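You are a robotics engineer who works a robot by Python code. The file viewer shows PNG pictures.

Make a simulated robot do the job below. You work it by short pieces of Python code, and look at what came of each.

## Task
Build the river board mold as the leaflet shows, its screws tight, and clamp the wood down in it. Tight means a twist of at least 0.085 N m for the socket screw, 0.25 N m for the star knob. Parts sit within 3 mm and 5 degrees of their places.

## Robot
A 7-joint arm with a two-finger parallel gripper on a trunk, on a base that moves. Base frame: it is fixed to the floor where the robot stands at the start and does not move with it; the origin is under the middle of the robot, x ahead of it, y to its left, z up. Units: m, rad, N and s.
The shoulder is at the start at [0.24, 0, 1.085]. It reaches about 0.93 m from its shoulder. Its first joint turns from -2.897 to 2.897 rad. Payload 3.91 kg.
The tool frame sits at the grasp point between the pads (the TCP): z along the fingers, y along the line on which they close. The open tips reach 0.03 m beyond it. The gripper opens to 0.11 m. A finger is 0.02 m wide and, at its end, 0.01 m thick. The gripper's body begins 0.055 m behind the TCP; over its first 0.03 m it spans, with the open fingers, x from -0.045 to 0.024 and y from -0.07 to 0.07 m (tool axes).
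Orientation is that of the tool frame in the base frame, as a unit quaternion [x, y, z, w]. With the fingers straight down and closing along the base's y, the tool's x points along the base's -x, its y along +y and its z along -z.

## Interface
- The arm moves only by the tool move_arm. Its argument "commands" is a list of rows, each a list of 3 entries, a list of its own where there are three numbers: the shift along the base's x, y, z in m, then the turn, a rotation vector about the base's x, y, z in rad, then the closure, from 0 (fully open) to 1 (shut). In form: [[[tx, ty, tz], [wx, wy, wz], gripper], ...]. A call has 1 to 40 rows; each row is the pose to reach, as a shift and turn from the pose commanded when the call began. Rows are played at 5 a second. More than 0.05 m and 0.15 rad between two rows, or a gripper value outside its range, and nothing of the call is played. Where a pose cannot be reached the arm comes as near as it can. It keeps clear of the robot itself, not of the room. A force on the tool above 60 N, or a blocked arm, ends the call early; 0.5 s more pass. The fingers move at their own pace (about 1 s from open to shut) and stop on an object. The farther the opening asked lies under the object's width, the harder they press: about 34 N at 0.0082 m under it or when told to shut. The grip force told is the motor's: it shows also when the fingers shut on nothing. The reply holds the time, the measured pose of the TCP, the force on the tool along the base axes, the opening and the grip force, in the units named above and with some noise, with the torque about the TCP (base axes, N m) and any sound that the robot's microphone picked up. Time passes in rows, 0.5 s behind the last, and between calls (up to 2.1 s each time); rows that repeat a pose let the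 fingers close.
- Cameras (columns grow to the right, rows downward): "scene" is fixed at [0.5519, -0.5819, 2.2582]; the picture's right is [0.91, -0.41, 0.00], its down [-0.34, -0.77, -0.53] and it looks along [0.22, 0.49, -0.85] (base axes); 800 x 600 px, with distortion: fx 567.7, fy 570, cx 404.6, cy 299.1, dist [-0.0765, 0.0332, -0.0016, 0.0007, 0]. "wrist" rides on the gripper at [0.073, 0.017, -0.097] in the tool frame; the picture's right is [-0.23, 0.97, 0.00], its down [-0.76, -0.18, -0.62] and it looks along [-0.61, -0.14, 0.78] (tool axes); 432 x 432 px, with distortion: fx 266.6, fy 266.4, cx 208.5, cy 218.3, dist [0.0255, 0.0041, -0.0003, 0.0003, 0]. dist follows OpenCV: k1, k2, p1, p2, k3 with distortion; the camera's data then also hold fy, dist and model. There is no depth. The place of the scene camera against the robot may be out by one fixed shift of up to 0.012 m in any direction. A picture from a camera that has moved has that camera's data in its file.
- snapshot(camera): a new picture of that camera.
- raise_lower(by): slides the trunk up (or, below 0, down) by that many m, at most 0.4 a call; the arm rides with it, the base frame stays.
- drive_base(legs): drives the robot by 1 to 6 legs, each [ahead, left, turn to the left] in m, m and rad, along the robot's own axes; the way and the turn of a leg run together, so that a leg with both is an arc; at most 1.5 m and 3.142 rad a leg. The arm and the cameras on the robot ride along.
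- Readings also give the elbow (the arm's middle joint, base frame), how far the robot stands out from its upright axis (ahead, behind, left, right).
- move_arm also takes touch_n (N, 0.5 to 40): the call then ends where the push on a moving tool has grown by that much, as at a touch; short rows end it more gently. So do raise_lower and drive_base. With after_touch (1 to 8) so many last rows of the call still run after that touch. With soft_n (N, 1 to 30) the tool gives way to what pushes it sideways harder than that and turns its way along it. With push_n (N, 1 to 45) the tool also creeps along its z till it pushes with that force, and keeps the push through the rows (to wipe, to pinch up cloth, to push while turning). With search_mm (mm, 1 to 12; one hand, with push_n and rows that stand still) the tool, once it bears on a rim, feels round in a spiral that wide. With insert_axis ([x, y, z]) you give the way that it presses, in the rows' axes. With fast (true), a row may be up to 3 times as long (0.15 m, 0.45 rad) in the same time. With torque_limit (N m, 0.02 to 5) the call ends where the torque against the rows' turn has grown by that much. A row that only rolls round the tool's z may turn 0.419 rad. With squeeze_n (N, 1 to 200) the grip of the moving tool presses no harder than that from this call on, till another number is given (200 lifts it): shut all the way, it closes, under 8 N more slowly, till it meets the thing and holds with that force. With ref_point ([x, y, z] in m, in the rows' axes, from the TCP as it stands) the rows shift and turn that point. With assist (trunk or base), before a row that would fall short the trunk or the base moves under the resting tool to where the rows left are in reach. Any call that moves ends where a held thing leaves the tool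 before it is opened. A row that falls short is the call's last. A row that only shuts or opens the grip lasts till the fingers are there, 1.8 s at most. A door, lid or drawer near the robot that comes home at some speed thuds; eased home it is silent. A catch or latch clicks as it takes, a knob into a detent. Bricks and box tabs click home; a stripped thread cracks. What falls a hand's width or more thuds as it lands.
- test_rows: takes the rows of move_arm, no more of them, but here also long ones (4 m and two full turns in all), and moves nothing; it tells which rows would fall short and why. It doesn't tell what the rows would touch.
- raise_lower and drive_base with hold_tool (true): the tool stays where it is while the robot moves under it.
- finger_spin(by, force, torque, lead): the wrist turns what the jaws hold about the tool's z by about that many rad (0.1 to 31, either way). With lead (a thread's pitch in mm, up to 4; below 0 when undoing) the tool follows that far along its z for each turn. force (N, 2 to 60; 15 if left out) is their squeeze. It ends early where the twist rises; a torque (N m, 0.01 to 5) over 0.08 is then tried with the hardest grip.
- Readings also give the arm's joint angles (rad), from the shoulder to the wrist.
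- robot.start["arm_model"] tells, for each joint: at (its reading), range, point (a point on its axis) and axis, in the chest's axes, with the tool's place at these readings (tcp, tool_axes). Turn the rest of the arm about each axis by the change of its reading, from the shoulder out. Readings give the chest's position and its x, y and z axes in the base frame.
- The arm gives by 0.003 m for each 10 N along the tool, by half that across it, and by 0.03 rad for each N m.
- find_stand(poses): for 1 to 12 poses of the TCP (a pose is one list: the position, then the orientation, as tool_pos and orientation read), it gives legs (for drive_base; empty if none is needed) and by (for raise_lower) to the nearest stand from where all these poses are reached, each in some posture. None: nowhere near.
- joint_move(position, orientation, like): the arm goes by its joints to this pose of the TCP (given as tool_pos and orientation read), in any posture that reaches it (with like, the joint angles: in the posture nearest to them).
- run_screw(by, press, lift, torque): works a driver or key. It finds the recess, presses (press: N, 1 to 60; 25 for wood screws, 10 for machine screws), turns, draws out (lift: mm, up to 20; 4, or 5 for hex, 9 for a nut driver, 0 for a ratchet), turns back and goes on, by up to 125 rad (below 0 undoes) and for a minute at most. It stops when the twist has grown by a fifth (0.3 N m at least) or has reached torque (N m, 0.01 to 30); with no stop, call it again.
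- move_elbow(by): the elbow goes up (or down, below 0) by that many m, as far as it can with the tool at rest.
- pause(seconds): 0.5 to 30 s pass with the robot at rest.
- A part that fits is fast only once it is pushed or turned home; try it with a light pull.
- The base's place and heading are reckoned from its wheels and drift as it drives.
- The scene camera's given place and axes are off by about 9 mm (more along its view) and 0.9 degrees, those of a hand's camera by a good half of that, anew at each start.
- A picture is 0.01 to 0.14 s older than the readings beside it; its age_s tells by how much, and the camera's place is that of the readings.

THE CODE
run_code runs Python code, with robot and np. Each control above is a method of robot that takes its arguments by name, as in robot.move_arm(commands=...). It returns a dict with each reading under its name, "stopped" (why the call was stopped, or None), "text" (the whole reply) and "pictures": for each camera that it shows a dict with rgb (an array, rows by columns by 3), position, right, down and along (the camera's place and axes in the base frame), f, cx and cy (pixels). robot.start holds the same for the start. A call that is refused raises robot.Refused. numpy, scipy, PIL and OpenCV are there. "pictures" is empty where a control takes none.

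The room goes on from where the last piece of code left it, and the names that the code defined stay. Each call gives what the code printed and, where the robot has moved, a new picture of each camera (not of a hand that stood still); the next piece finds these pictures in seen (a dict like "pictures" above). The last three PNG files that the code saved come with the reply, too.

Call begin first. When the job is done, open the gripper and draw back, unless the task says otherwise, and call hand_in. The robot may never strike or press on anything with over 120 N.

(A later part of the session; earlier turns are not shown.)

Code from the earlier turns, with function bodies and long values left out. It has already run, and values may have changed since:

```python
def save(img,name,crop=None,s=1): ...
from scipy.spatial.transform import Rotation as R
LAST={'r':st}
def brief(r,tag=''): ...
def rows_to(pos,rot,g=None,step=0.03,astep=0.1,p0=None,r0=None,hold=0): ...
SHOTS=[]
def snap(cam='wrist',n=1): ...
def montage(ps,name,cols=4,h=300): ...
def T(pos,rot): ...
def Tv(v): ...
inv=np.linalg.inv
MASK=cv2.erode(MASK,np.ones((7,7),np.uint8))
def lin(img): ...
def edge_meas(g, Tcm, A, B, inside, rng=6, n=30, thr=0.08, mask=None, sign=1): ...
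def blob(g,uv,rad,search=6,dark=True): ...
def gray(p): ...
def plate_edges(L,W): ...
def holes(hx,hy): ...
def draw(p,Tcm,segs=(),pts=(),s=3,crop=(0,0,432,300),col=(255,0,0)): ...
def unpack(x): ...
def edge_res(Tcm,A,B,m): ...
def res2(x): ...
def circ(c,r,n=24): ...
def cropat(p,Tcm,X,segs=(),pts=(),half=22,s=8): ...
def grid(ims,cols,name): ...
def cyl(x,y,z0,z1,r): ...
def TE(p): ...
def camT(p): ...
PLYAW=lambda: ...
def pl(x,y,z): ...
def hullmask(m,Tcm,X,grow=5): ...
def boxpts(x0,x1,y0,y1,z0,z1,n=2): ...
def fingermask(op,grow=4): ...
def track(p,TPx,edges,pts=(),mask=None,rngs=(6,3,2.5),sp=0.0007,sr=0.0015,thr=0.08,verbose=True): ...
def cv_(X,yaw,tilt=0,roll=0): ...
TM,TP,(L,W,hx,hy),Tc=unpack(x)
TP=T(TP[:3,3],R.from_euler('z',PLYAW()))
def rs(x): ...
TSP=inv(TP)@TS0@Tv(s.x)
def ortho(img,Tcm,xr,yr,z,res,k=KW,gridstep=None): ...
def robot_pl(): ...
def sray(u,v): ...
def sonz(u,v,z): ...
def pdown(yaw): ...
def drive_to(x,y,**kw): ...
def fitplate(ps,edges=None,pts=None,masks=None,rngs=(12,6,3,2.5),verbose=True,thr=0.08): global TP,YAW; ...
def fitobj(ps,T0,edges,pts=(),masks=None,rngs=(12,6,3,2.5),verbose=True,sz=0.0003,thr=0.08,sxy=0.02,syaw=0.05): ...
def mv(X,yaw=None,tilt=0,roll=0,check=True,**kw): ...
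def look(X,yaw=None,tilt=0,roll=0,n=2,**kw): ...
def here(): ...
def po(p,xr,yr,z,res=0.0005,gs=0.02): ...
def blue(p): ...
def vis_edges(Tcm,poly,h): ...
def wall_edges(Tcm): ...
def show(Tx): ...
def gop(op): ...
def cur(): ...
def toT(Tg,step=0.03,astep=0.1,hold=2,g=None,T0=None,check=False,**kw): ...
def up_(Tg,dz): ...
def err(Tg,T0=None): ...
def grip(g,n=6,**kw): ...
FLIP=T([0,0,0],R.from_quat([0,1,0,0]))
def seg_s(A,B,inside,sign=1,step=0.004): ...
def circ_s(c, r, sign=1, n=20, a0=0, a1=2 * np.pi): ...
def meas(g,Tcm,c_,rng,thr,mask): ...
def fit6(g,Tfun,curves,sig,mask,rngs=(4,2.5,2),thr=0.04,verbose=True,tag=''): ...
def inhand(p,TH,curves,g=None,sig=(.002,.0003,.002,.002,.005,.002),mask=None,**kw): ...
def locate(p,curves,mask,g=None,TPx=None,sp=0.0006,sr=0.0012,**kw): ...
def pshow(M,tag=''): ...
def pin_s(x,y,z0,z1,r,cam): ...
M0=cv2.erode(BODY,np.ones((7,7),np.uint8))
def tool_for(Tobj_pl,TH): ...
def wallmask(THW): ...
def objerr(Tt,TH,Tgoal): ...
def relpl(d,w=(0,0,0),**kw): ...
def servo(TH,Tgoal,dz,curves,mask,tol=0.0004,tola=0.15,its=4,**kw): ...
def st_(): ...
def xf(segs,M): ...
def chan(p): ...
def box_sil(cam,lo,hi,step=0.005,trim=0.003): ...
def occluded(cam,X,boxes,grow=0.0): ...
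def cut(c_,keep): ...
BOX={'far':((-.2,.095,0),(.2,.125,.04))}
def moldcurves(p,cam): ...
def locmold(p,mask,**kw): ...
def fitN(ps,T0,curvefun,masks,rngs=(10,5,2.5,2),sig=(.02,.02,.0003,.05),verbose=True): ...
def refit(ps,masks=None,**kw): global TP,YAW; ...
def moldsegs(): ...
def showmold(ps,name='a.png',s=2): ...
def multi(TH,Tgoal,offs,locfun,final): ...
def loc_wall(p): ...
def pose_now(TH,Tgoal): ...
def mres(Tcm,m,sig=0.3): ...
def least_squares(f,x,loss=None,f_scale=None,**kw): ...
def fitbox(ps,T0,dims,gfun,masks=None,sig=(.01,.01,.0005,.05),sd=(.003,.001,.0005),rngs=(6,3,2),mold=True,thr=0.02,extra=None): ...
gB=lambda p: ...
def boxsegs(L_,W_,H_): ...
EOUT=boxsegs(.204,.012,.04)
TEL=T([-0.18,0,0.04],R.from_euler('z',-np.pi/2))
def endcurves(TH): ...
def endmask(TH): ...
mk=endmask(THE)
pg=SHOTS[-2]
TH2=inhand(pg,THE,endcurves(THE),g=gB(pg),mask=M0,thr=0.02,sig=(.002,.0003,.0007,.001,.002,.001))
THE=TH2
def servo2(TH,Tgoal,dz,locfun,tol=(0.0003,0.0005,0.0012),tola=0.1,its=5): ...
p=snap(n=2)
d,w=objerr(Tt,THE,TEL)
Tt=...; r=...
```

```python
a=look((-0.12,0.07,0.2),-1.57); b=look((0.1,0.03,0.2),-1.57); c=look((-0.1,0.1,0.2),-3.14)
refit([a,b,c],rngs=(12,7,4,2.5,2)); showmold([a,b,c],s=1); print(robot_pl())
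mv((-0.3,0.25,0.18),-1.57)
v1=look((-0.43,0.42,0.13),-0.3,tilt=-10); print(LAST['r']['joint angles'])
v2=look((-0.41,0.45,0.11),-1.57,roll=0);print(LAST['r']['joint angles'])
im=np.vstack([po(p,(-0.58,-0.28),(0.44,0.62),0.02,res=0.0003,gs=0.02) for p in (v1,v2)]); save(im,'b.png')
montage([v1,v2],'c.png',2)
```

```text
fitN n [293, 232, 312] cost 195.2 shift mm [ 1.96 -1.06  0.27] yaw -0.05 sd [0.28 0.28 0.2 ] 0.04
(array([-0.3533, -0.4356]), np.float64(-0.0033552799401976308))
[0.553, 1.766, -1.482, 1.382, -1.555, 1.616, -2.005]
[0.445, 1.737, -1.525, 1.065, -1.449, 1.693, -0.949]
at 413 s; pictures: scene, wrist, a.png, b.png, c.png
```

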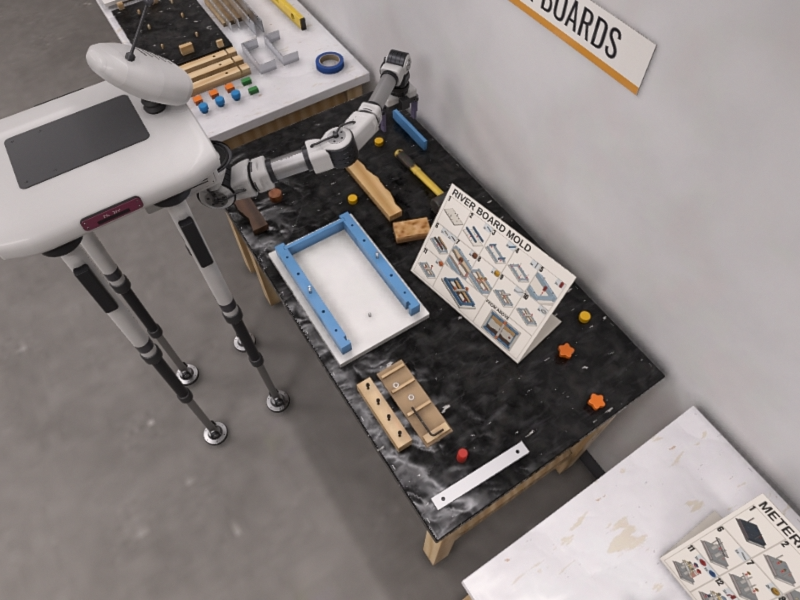

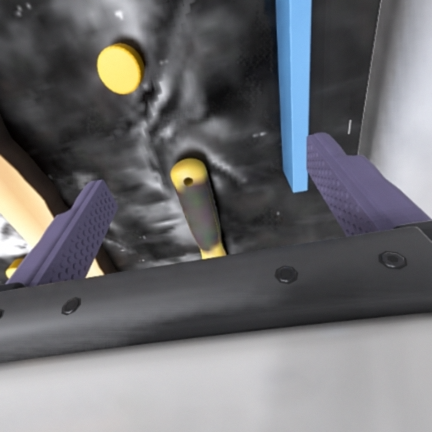

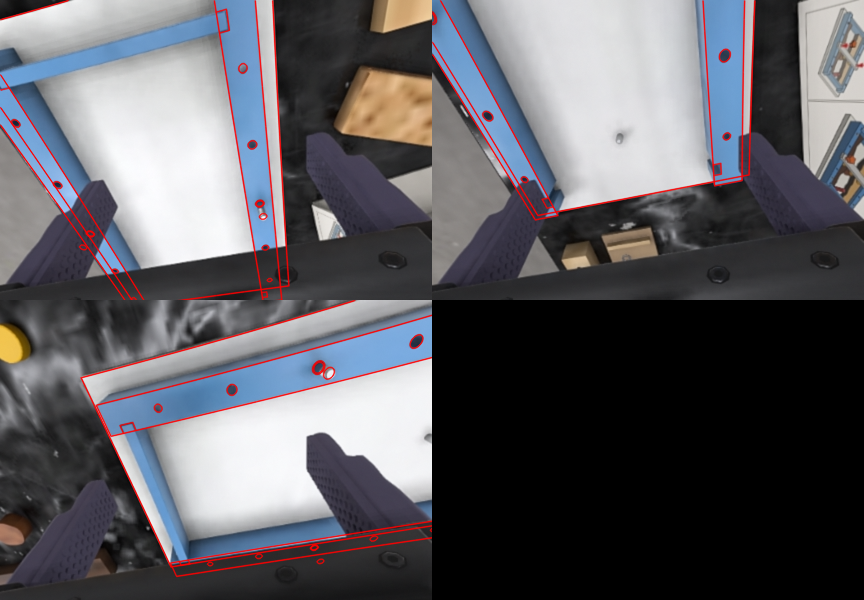

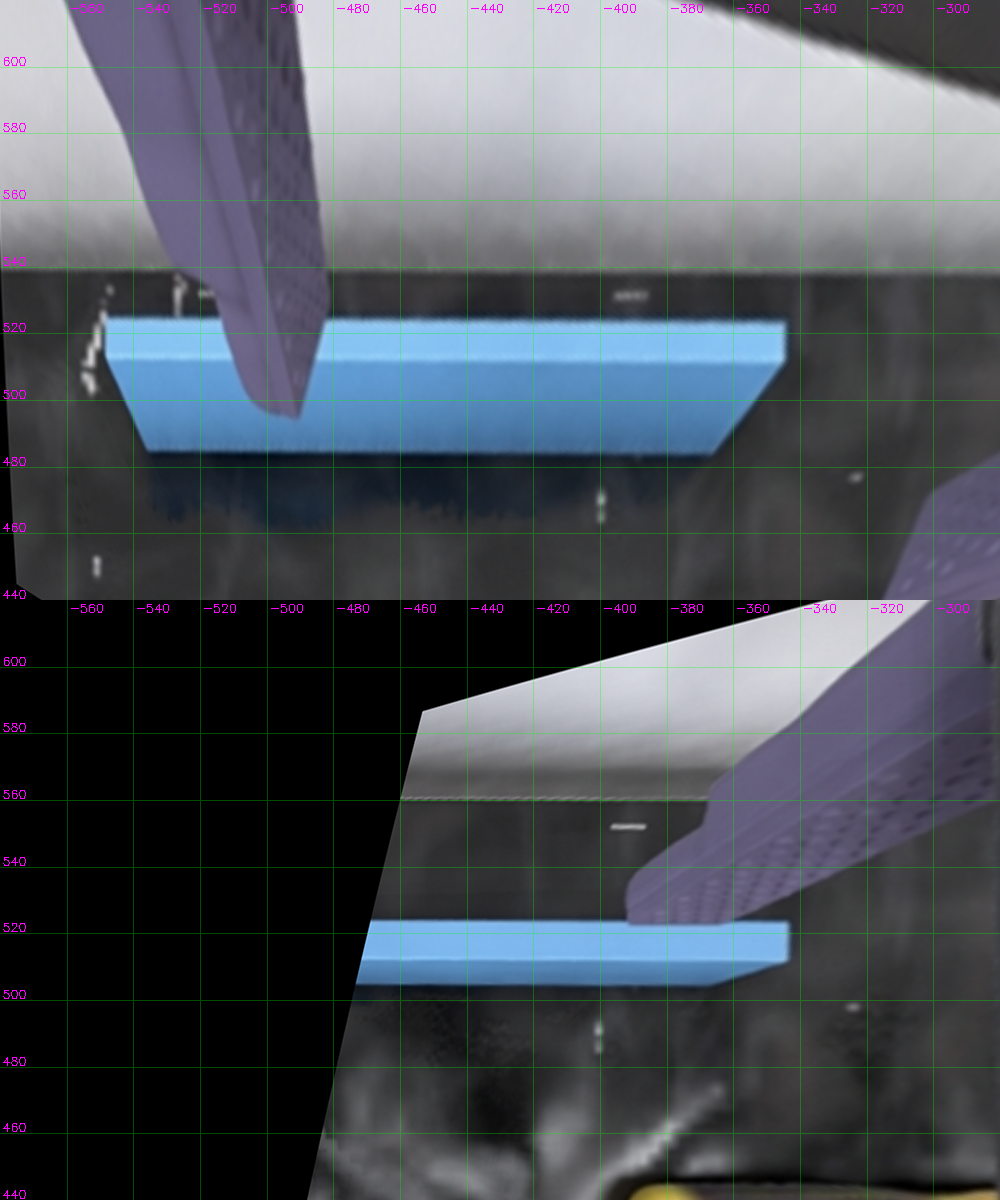

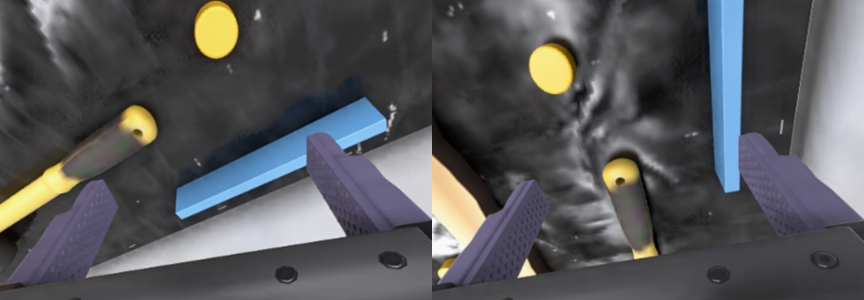

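```python
print('baseboard',sonz(586,462,-0.88),sonz(598,474,-0.88),TSP[:3,3])
TEB,_=fitbox([v1,v2],TP@T([-0.4465,0.518,0.02],R.from_euler('z',np.radians(-0.2))),(.204,.012,.04),gB,sd=(.0002,.0001,.0002),mold=False)
lean=np.radians(8)
TEBr=TEB@T([0,0,0],R.from_euler('z',np.pi))      # same wall, frame turned so the camera is on the +x side
TEBl=TEBr@T([0,0.006,-0.04],R.from_euler('x',-lean))@T([0,-0.006,0.04],R.identity())
Tg=TEBl@T([-0.038,0,0.003],R.identity())@FLIP
show(Tg); print(inv(TP)[:3,:3]@Tg[:3,2])
mv((-0.38,0.36,0.13),-3.0); mv((-0.38,0.38,0.13),-4.71)
Ta=Tg@T([0,0,-0.06],R.identity())
rows=rows_to(Ta[:3,3],R.from_matrix(Ta[:3,:3])); print(robot.test_rows(commands=rows)['text'])
rows=rows_to(Tg[:3,3],R.from_matrix(Tg[:3,:3])); print(robot.test_rows(commands=rows)['text'])
```

```text
baseboard [ 0.7284  0.6128 -0.88  ] [ 0.7918  0.6201 -0.88  ] [ 0.8632 -0.3725  1.3747]
fitbox n [210, 117] [0, 0] cost 4.6 dims [204.07  11.91  39.81] sd [0.42 0.39 0.36 1.21 0.19 0.08 0.16] views [[-0.0, -0.3, 0.0], [0.3, 0.1, 0.1]]
[-446.12  518.11   20.16] [ 0.    0.   -0.25]
[-408.15  511.9    23.57] [-172.      0.     -0.25]
[ 0.0006  0.1392 -0.9903]
every row is in reach
every row is in reach
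at 420 s; pictures: scene, wrist
```

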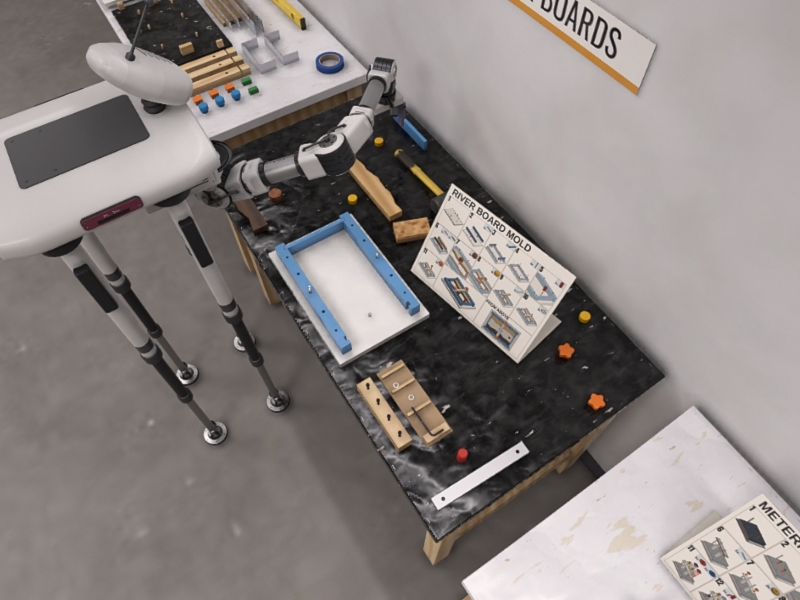

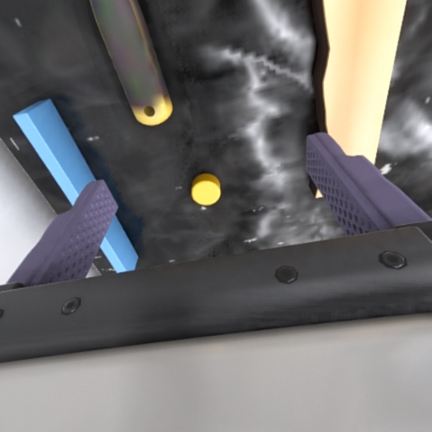

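```python
lean=np.radians(5)
TEBl=TEBr@T([0,0.006,-0.04],R.from_euler('x',-lean))@T([0,-0.006,0.04],R.identity())
Tg=TEBl@T([-0.038,0,0.003],R.identity())@FLIP
tz=lambda d:T([0,0,d],R.identity())
toT(Tg@tz(-0.07),g=gop(0.04),check=True,hold=4,step=0.02)
toT(Tg@tz(-0.038),check=True); err(Tg@tz(-0.038))
toT(Tg,step=0.01,touch_n=5,check=True); err(Tg)
p=snap(n=2); save(draw(p,inv(camT(p))@TEBr,EOUT,s=3),'a.png'); print(LAST['r']['joint angles'])
```

```text
err mm [-1.88 -0.88 -0.33] deg [ 0.18 -0.03 -0.1 ]
err mm [ 1.21 -0.65 -0.16] deg [-0.22  0.27 -0.07]
[0.297, 1.681, -1.766, 0.773, -1.388, 1.438, 2.035]
at 425 s; pictures: scene, wrist, a.png
```

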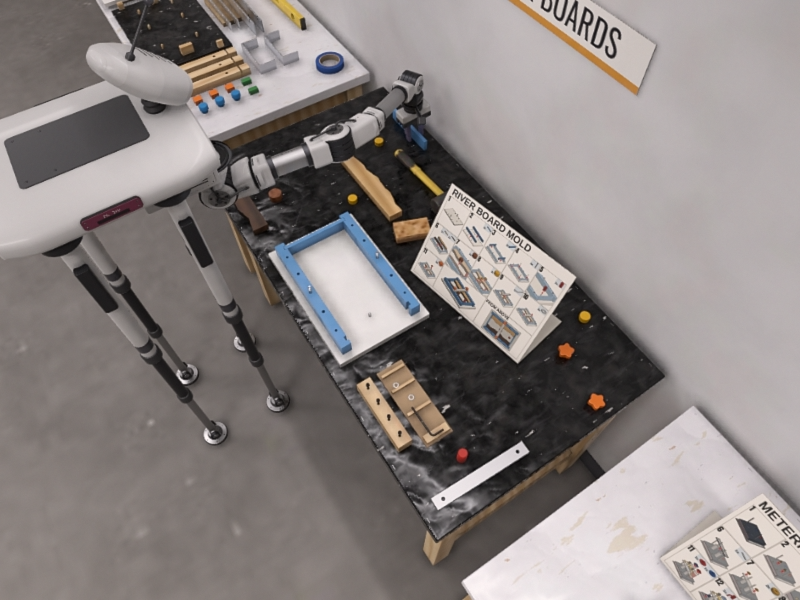

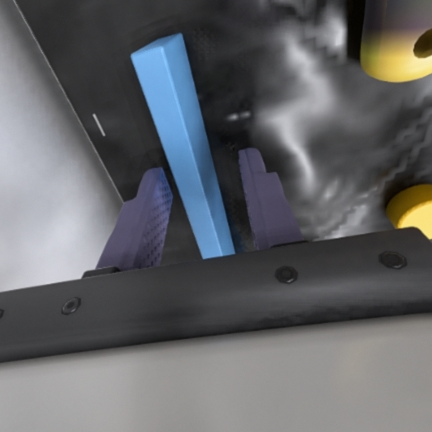

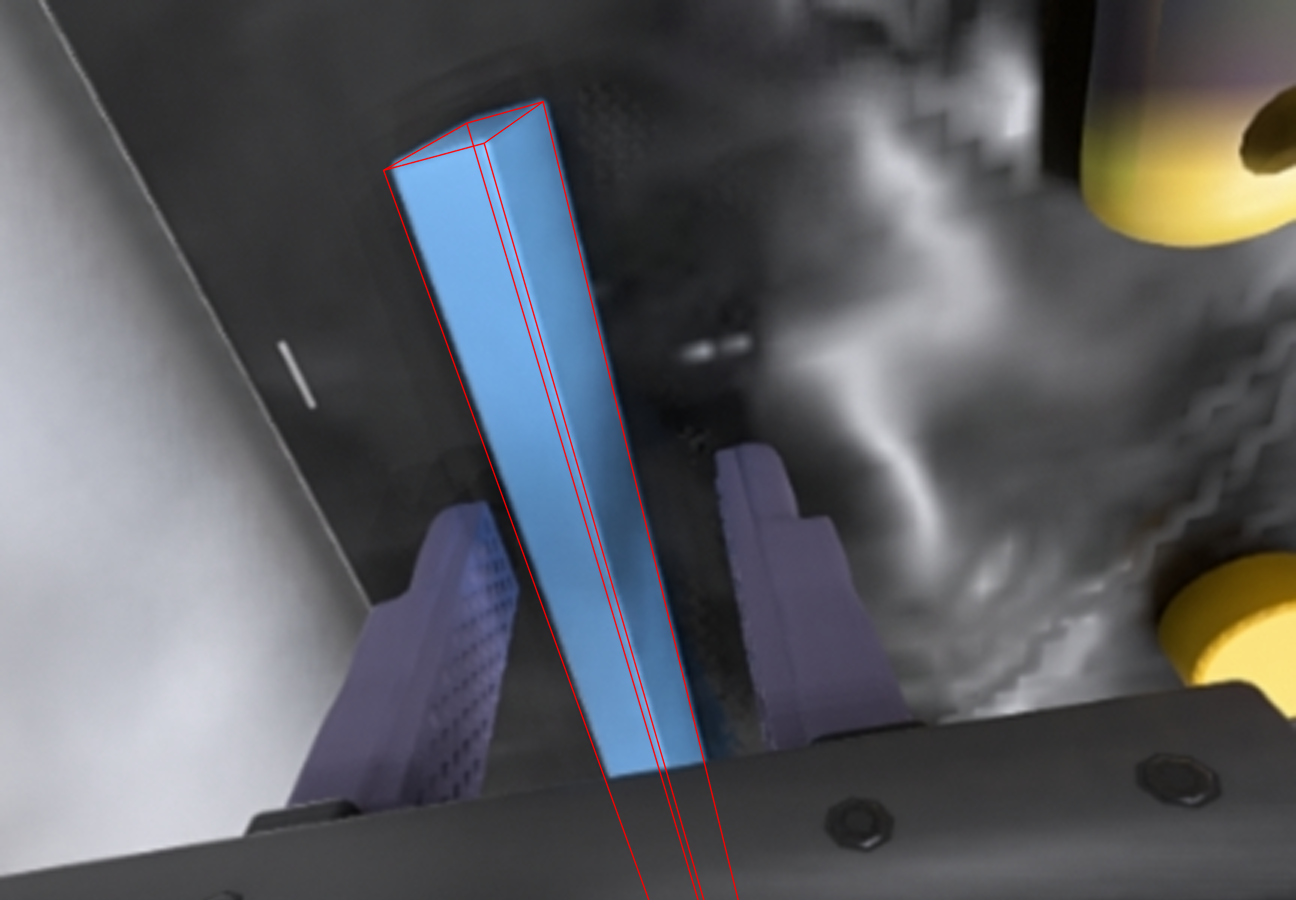

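```python
grip(gop(0.016),n=5); grip(1.0,n=5)
p=snap(n=2); THE=inv(TE(p))@TEBl; print(THE)
r=relpl((0,-0.002,0.015),n=3,hold=3); brief(r)
r=relpl((0,-0.03,0.085),hold=3); pg=snap(n=3)
THE[1,3]=0; pit=THE[2,0]; THE[:3,:3]=FLIP[:3,:3]@R.from_euler('y',0).as_matrix(); THE[:3,:3]=R.from_euler('y',pit).as_matrix()@THE[:3,:3]
THE=inhand(pg,THE,endcurves(THE),g=gB(pg),mask=M0,thr=0.02,sig=(.002,.0003,.0007,.001,.002,.001)); print(THE)
mv((-0.33,0.28,0.14),-4.71); mv((-0.2,0.12,0.14),-3.14); 
TER=T([0.18,0,0.04],R.from_euler('z',-np.pi/2))
toT(up_(tool_for(TER,THE),0.095),hold=1,check=True)
toT(up_(tool_for(TER,THE),0.05),hold=3,check=True)
mk=endmask(THE)
p,Tt=servo2(THE,TER,0.044,lambda p:locmold(p,mk,verbose=False))
save(draw(p,inv(Tt@TM),moldsegs()+xf(EOUT,Tt@THE),s=4,crop=(60,0,380,270)),'a.png')
```

```text
t 427.0 pos [1.2146, 0.8041, 0.9027] q [0.757, -0.653, 0.026, -0.034] F [0.0, 0.1, 0.4] T [0.0, -0.04, -0.02] open 0.0163 gf 0.0 stopped None
    ['mean force: [0.07, 0.02, -0.02]', "joints allow a turn about the tool's z of: [0.873, -5.061]"]
 t 428.6 pos [1.2145, 0.8041, 0.9026] q [0.757, -0.653, 0.025, -0.033] F [-0.7, 0.8, -0.2] T [0.01, -0.02, 0.02] open 0.0117 gf 33.5 stopped None
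    ['mean force: [-0.08, -0.08, 0.1]', "joints allow a turn about the tool's z of: [0.873, -5.061]"]
[[-1.      0.0018 -0.0042 -0.0389]
 [ 0.0018  1.      0.0045 -0.0017]
 [ 0.0043  0.0045 -1.      0.0034]
 [ 0.      0.      0.      1.    ]]
 t 429.9 pos [1.2134, 0.8038, 0.9181] q [0.757, -0.653, 0.025, -0.033] F [0.0, 0.5, -1.2] T [-0.04, 0.02, 0.03] open 0.0117 gf 34.3 stopped None
    ['mean force: [-0.39, -0.06, -1.06]', "joints allow a turn about the tool's z of: [0.873, -5.061]"]
inhand n [20, 20, 4, 18] cost 14.2 x(1e-3) [-0.19  0.11 -1.77 -0.95  3.86 -0.03] sd [0.05 0.11 0.42 0.94 1.56 0.92]
[[-1.     -0.     -0.0081 -0.0387]
 [-0.      1.      0.0009  0.0001]
 [ 0.0081  0.0009 -1.      0.0052]
 [ 0.      0.      0.      1.    ]]
  obj-goal mm [-1.07  0.21  7.1 ] deg [ 0.02  0.17 -0.38]
  obj-goal mm [ 0.11 -0.39 -0.88] deg [-0.19 -0.34  0.11]
  obj-goal mm [ 0.15 -0.07  0.54] deg [0.16 0.16 0.16]
  obj-goal mm [ 0.22  0.04 -0.12] deg [0.14 0.14 0.14]
  obj-goal mm [-0.11  0.19 -0.73] deg [-0.04 -0.29 -0.34]
at 445 s; pictures: scene, wrist, a.png
```

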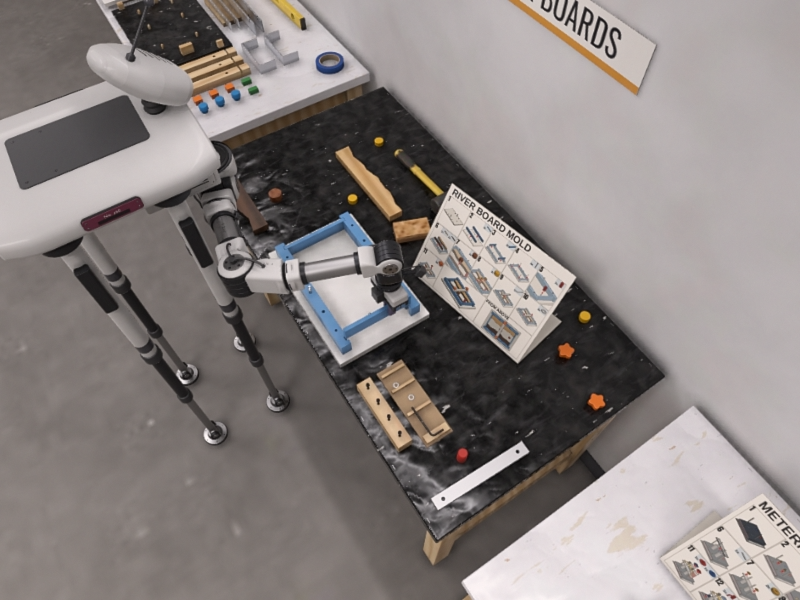

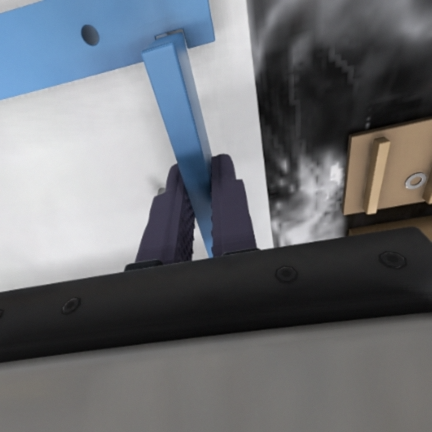

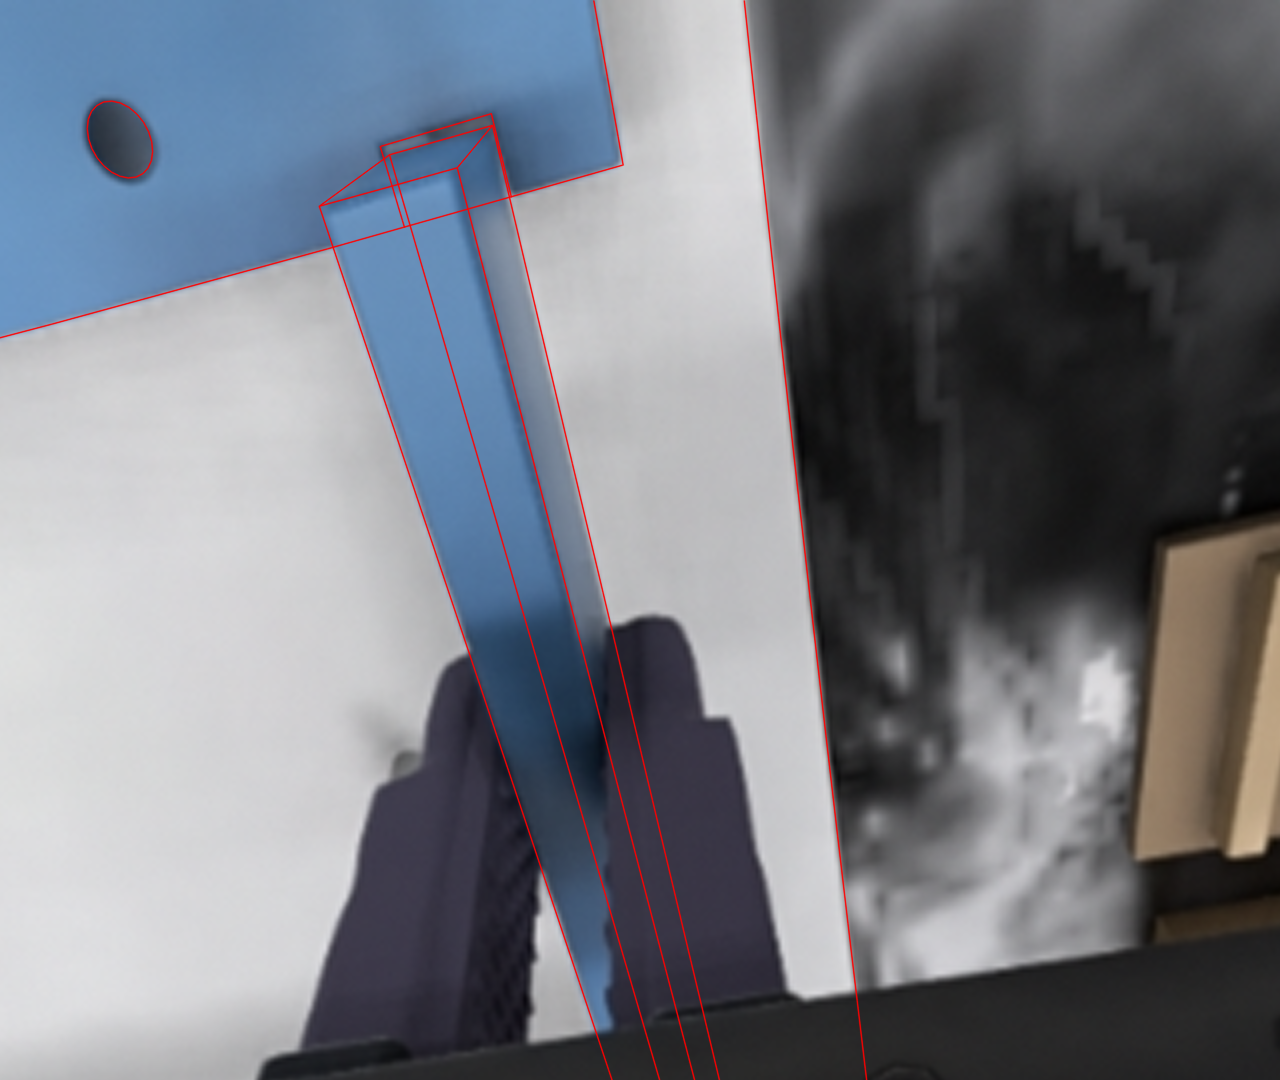

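```python
r=relpl((0,0,0),np.radians([0,0.08,0.1]),hold=2); p=snap(n=2);Tt=locmold(p,mk); objerr(Tt,THE,TER)
r=relpl((0,0,-0.014),n=10,hold=0,touch_n=4); brief(r)
p=snap(n=2);Tt=locmold(p,mk); d,w=objerr(Tt,THE,TER)
```

```text
locate n [0, 46, 0, 0, 15, 2, 0, 2, 0, 0, 14, 0, 0, 0, 0, 0, 0, 0, 0, 0, 0] cost 32.6 x(1e-3) [ 0.36 -0.36 -0.61  0.87  0.17  0.48] sd [0.07 0.1  0.22 1.09 1.18 0.74]
  obj-goal mm [-0.2   0.26 43.49] deg [-0.03 -0.26 -0.36]
 t 447.7 pos [0.8375, 0.1498, 0.9534] q [0.997, 0.075, -0.005, 0.003] F [-0.1, -0.3, -0.8] T [0.01, -0.02, -0.02] open 0.0117 gf 33.9 stopped None
    ["joints allow a turn about the tool's z of: [3.491, -2.443]"]
locate n [0, 42, 0, 0, 15, 0, 0, 2, 0, 0, 13, 0, 0, 0, 0, 0, 0, 0, 0, 0, 0] cost 26.3 x(1e-3) [ 0.11 -0.41 -0.06  0.55  0.03  0.5 ] sd [0.06 0.09 0.2  1.09 1.18 0.76]
  obj-goal mm [-0.26  0.69 30.06] deg [-0.05 -0.26 -0.3 ]
at 448 s; pictures: scene, wrist
```

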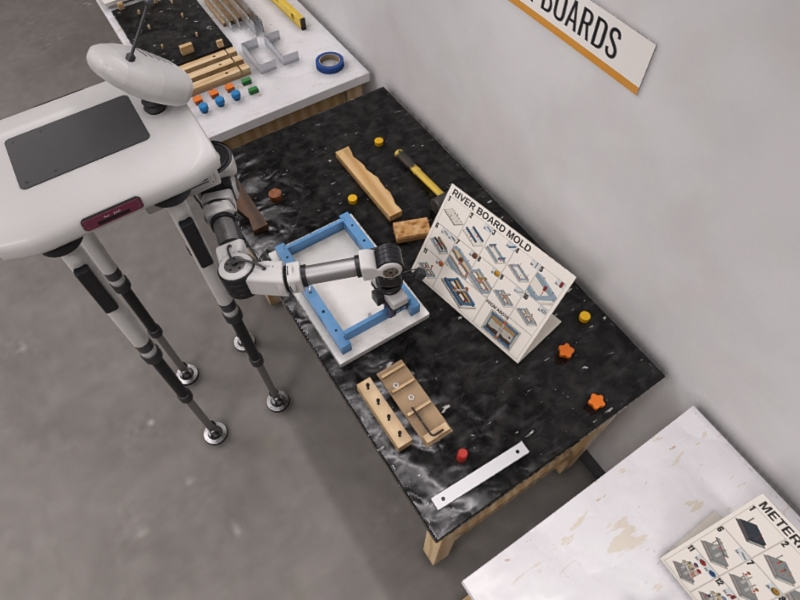

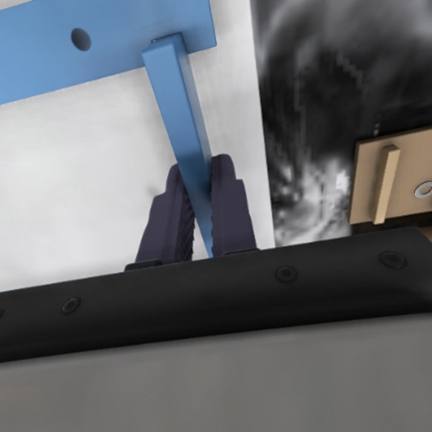

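```python
r=relpl((0.0,-0.0003,-0.025),n=10,hold=1,touch_n=6); brief(r)
r=relpl((0,0,-0.012),n=9,hold=0,touch_n=6); brief(r)
p=snap(n=2);Tt=locmold(p,mk); d,w=objerr(Tt,THE,TER)
if abs(d[2])<0.002:
    r=relpl((0,0,-0.002),n=2,hold=3); brief(r)
    r=relpl((0,0,0.0012),n=1,hold=1)
    grip(gop(0.04),n=5); r=relpl((0,0,0.09)); grip(0,n=3)
    BOX['er']=((.174,-.102,0),(.186,.102,.04))
    a=look((0.17,0.0,0.17),-1.57); Tt=locmold(a,MASK)
    save(draw(a,inv(Tt@TM),moldsegs()+xf(EOUT[:4],TER),s=4,crop=(0,0,432,260)),'a.png')
```

```text
t 450.1 pos [0.8356, 0.1505, 0.9273] q [0.997, 0.076, -0.005, 0.004] F [0.5, 0.0, 0.2] T [0.04, -0.03, 0.09] open 0.0117 gf 34.2 stopped None
    ["joints allow a turn about the tool's z of: [3.316, -2.443]"]
 t 452.2 pos [0.8366, 0.1496, 0.9223] q [0.997, 0.075, -0.002, 0.003] F [-0.3, 0.5, 0.5] T [0.02, -0.05, 0.0] open 0.0117 gf 33.9 stopped stopped in row 8: the force on the tool changed by as much as was asked; the commanded pose now lies on the row's line, as far along as the tool got
    ["joints allow a turn about the tool's z of: [3.316, -2.443]", "stopped in row 8: the force on the tool changed by as much as was asked; the commanded pose now lies on the row's line, as far along as the tool got"]
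locate n [0, 35, 0, 0, 11, 0, 0, 2, 6, 0, 0, 12, 0, 0, 0, 0, 0, 0, 0, 0, 0, 0] cost 28.9 x(1e-3) [ 0.03 -1.1  -0.12  0.41 -0.09 -0.63] sd [0.04 0.06 0.14 1.08 1.18 0.74]
  obj-goal mm [-0.21  0.41 -0.93] deg [ 0.16 -0.17 -0.23]
 t 453.2 pos [0.8361, 0.1497, 0.9223] q [0.997, 0.075, -0.002, 0.0] F [-0.4, -0.1, 4.2] T [0.06, -0.26, 0.05] open 0.0117 gf 34.4 stopped None
    ['mean force: [-0.64, 0.29, 3.81]', "joints allow a turn about the tool's z of: [3.316, -2.443]"]
 t 455.3 pos [0.8367, 0.1521, 0.9215] q [0.997, 0.076, -0.004, 0.0] F [-0.6, 0.2, 0.4] T [-0.01, 0.0, 0.03] open 0.0405 gf 0.1 stopped None
    ['mean force: [0.04, -0.01, 0.58]', "joints allow a turn about the tool's z of: [3.316, -2.443]"]
 t 458.0 pos [0.8374, 0.15, 1.0109] q [0.997, 0.076, -0.004, 0.0] F [-0.8, -0.5, -0.2] T [0.01, 0.02, 0.01] open 0.1099 gf 0.0 stopped None
    ['mean force: [-0.07, -0.05, -0.31]', "joints allow a turn about the tool's z of: [3.491, -2.443]"]
locate n [49, 10, 14, 0, 3, 4, 0, 0, 14, 0, 22, 18, 0, 1, 4, 8, 0, 14, 0] cost 94.6 x(1e-3) [ 0.22 -0.22  0.73 -0.02 -0.1   0.96] sd [0.15 0.19 0.08 1.02 0.93 0.45]
at 462 s; pictures: scene, wrist, a.png
```

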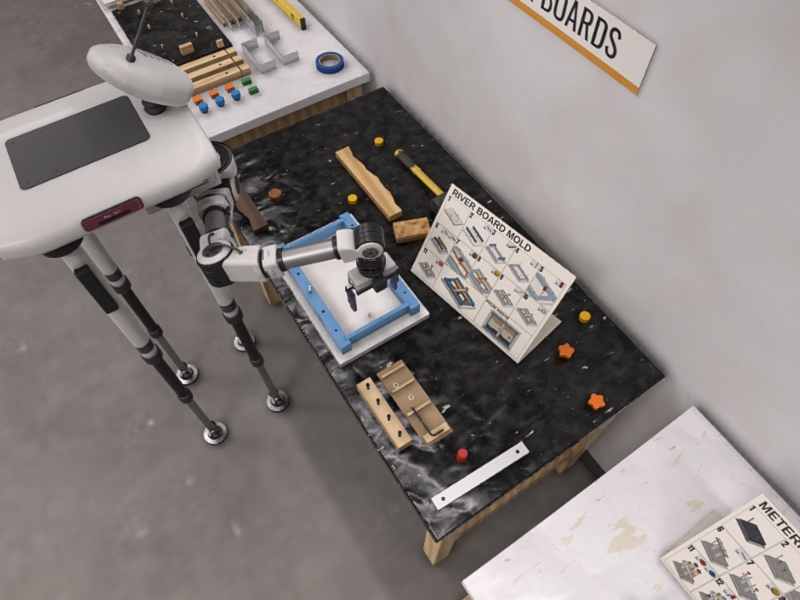

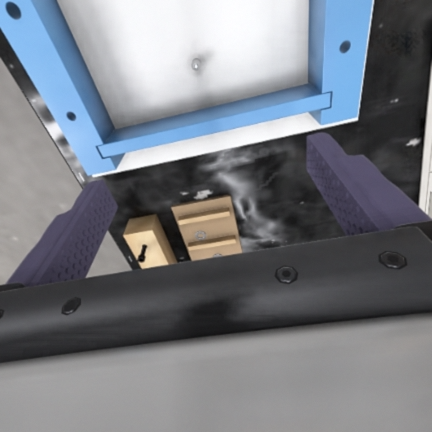

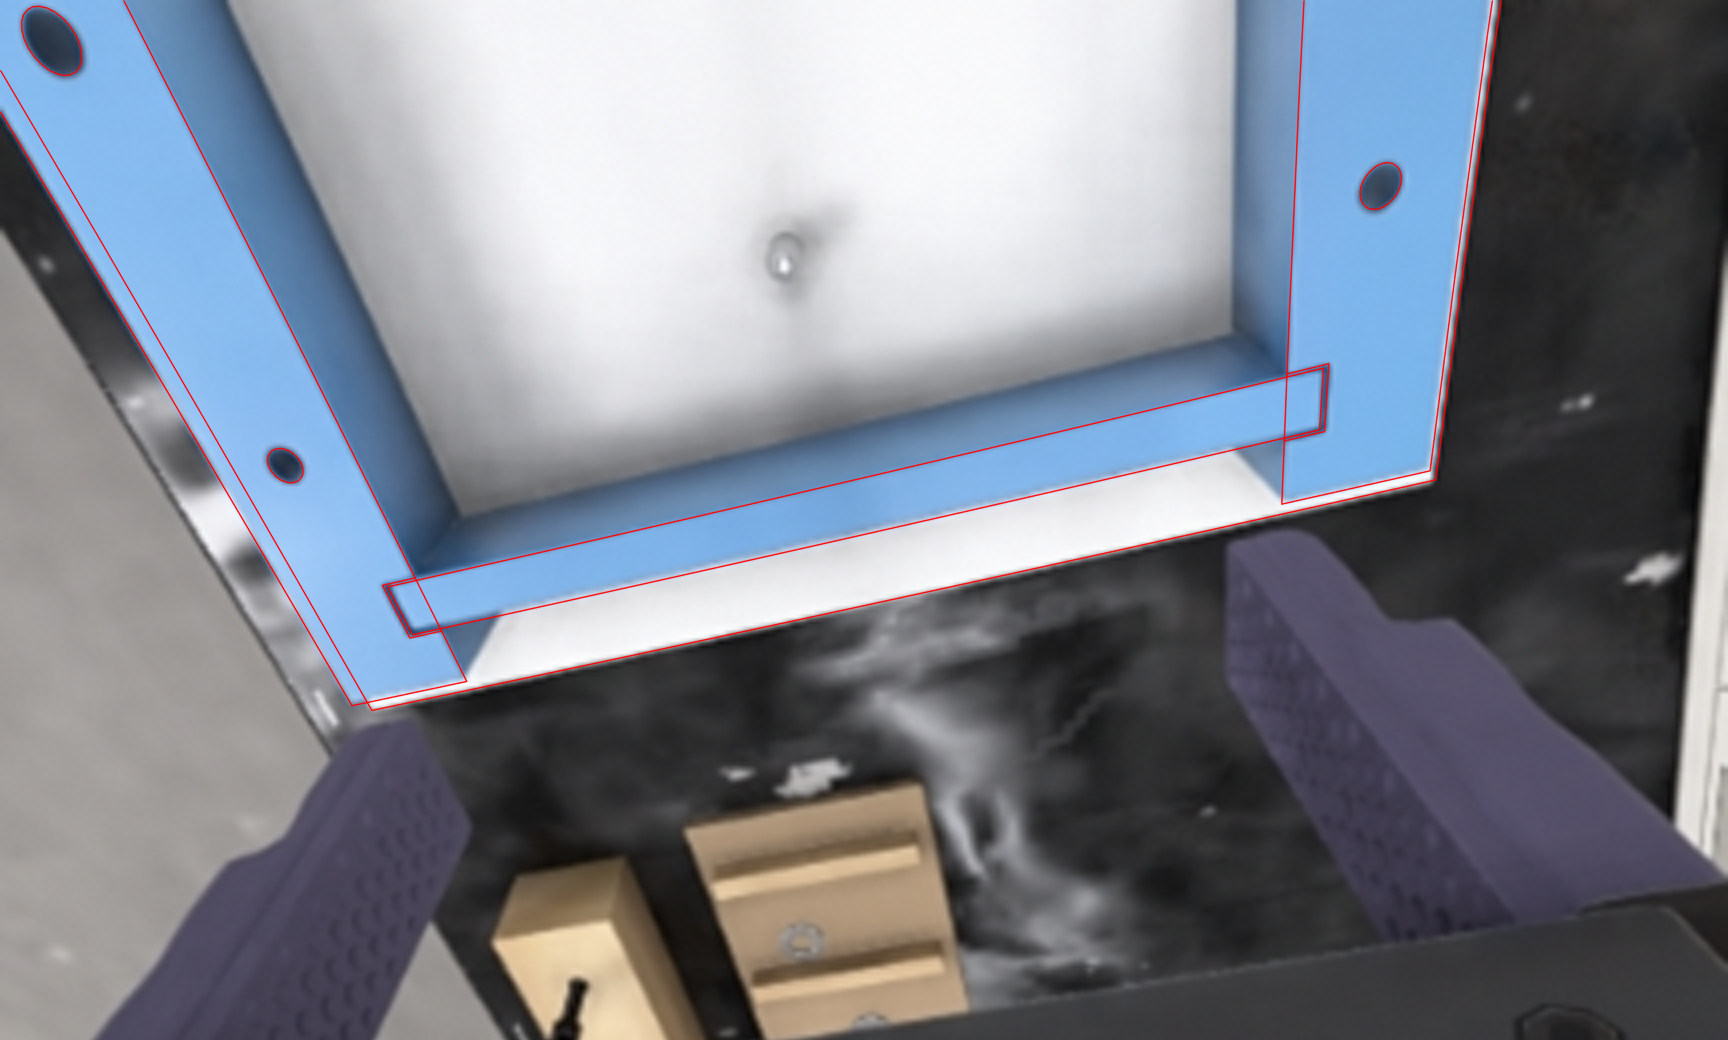

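```python
mv((-0.25,0.15,0.2),-1.57)
drive_to(-0.3,-0.68)
drive_to(0.15,-0.70)
a=look((0.14,0.0,0.2),-1.57); b=look((-0.1,0.0,0.2),-1.57); c=look((0.12,-0.05,0.2),-3.14)
refit([a,b,c],rngs=(16,8,4,2.5,2)); showmold([a,b,c],s=1); print(robot_pl())
s1=look((0.4,-0.11,0.13),-3.14); print(LAST['r']['joint angles'])
s2=look((0.37,-0.09,0.13),-1.57)
save(s1['rgb'],'b.png',(0,0,432,280),4);save(s2['rgb'],'c.png',(0,0,432,280),4)
```

```text
t 467.5 pos [0.6477, 0.5028, 1.0805] q [0.652, 0.758, 0.001, 0.001] F [-1.1, 0.5, 0.2] T [0.0, -0.02, -0.01] open 0.1099 gf 0.1 stopped None
legs [[-0.2449898033773186, -0.051871267790097146, 0.0]] dt 2.1 now (array([-0.3026, -0.6774]), np.float64(-0.0069895336265537455)) [0.655, 0.34, 0.34, 0.403]
 t 471.6 pos [0.6982, 0.0539, 1.0793] q [0.654, 0.756, 0.0, 0.0] F [-0.7, 0.0, -0.2] T [-0.01, 0.01, 0.0] open 0.1099 gf 0.1 stopped None
legs [[-0.01942151760787825, -0.45272604962862667, 0.0]] dt 4.1 now (array([ 0.1479, -0.697 ]), np.float64(-0.012250409174449889)) [0.655, 0.34, 0.34, 0.402]
fitN n [186, 236, 195] cost 138.4 shift mm [ 0.63  4.03 -0.08] yaw -0.61 sd [0.28 0.29 0.2 ] 0.04
(array([ 0.1545, -0.6985]), np.float64(-0.0016360737834103523))
[1.644, 1.758, -1.339, 2.009, -1.302, 1.695, 0.4]
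at 487 s; pictures: scene, wrist, a.png, b.png, c.png
```

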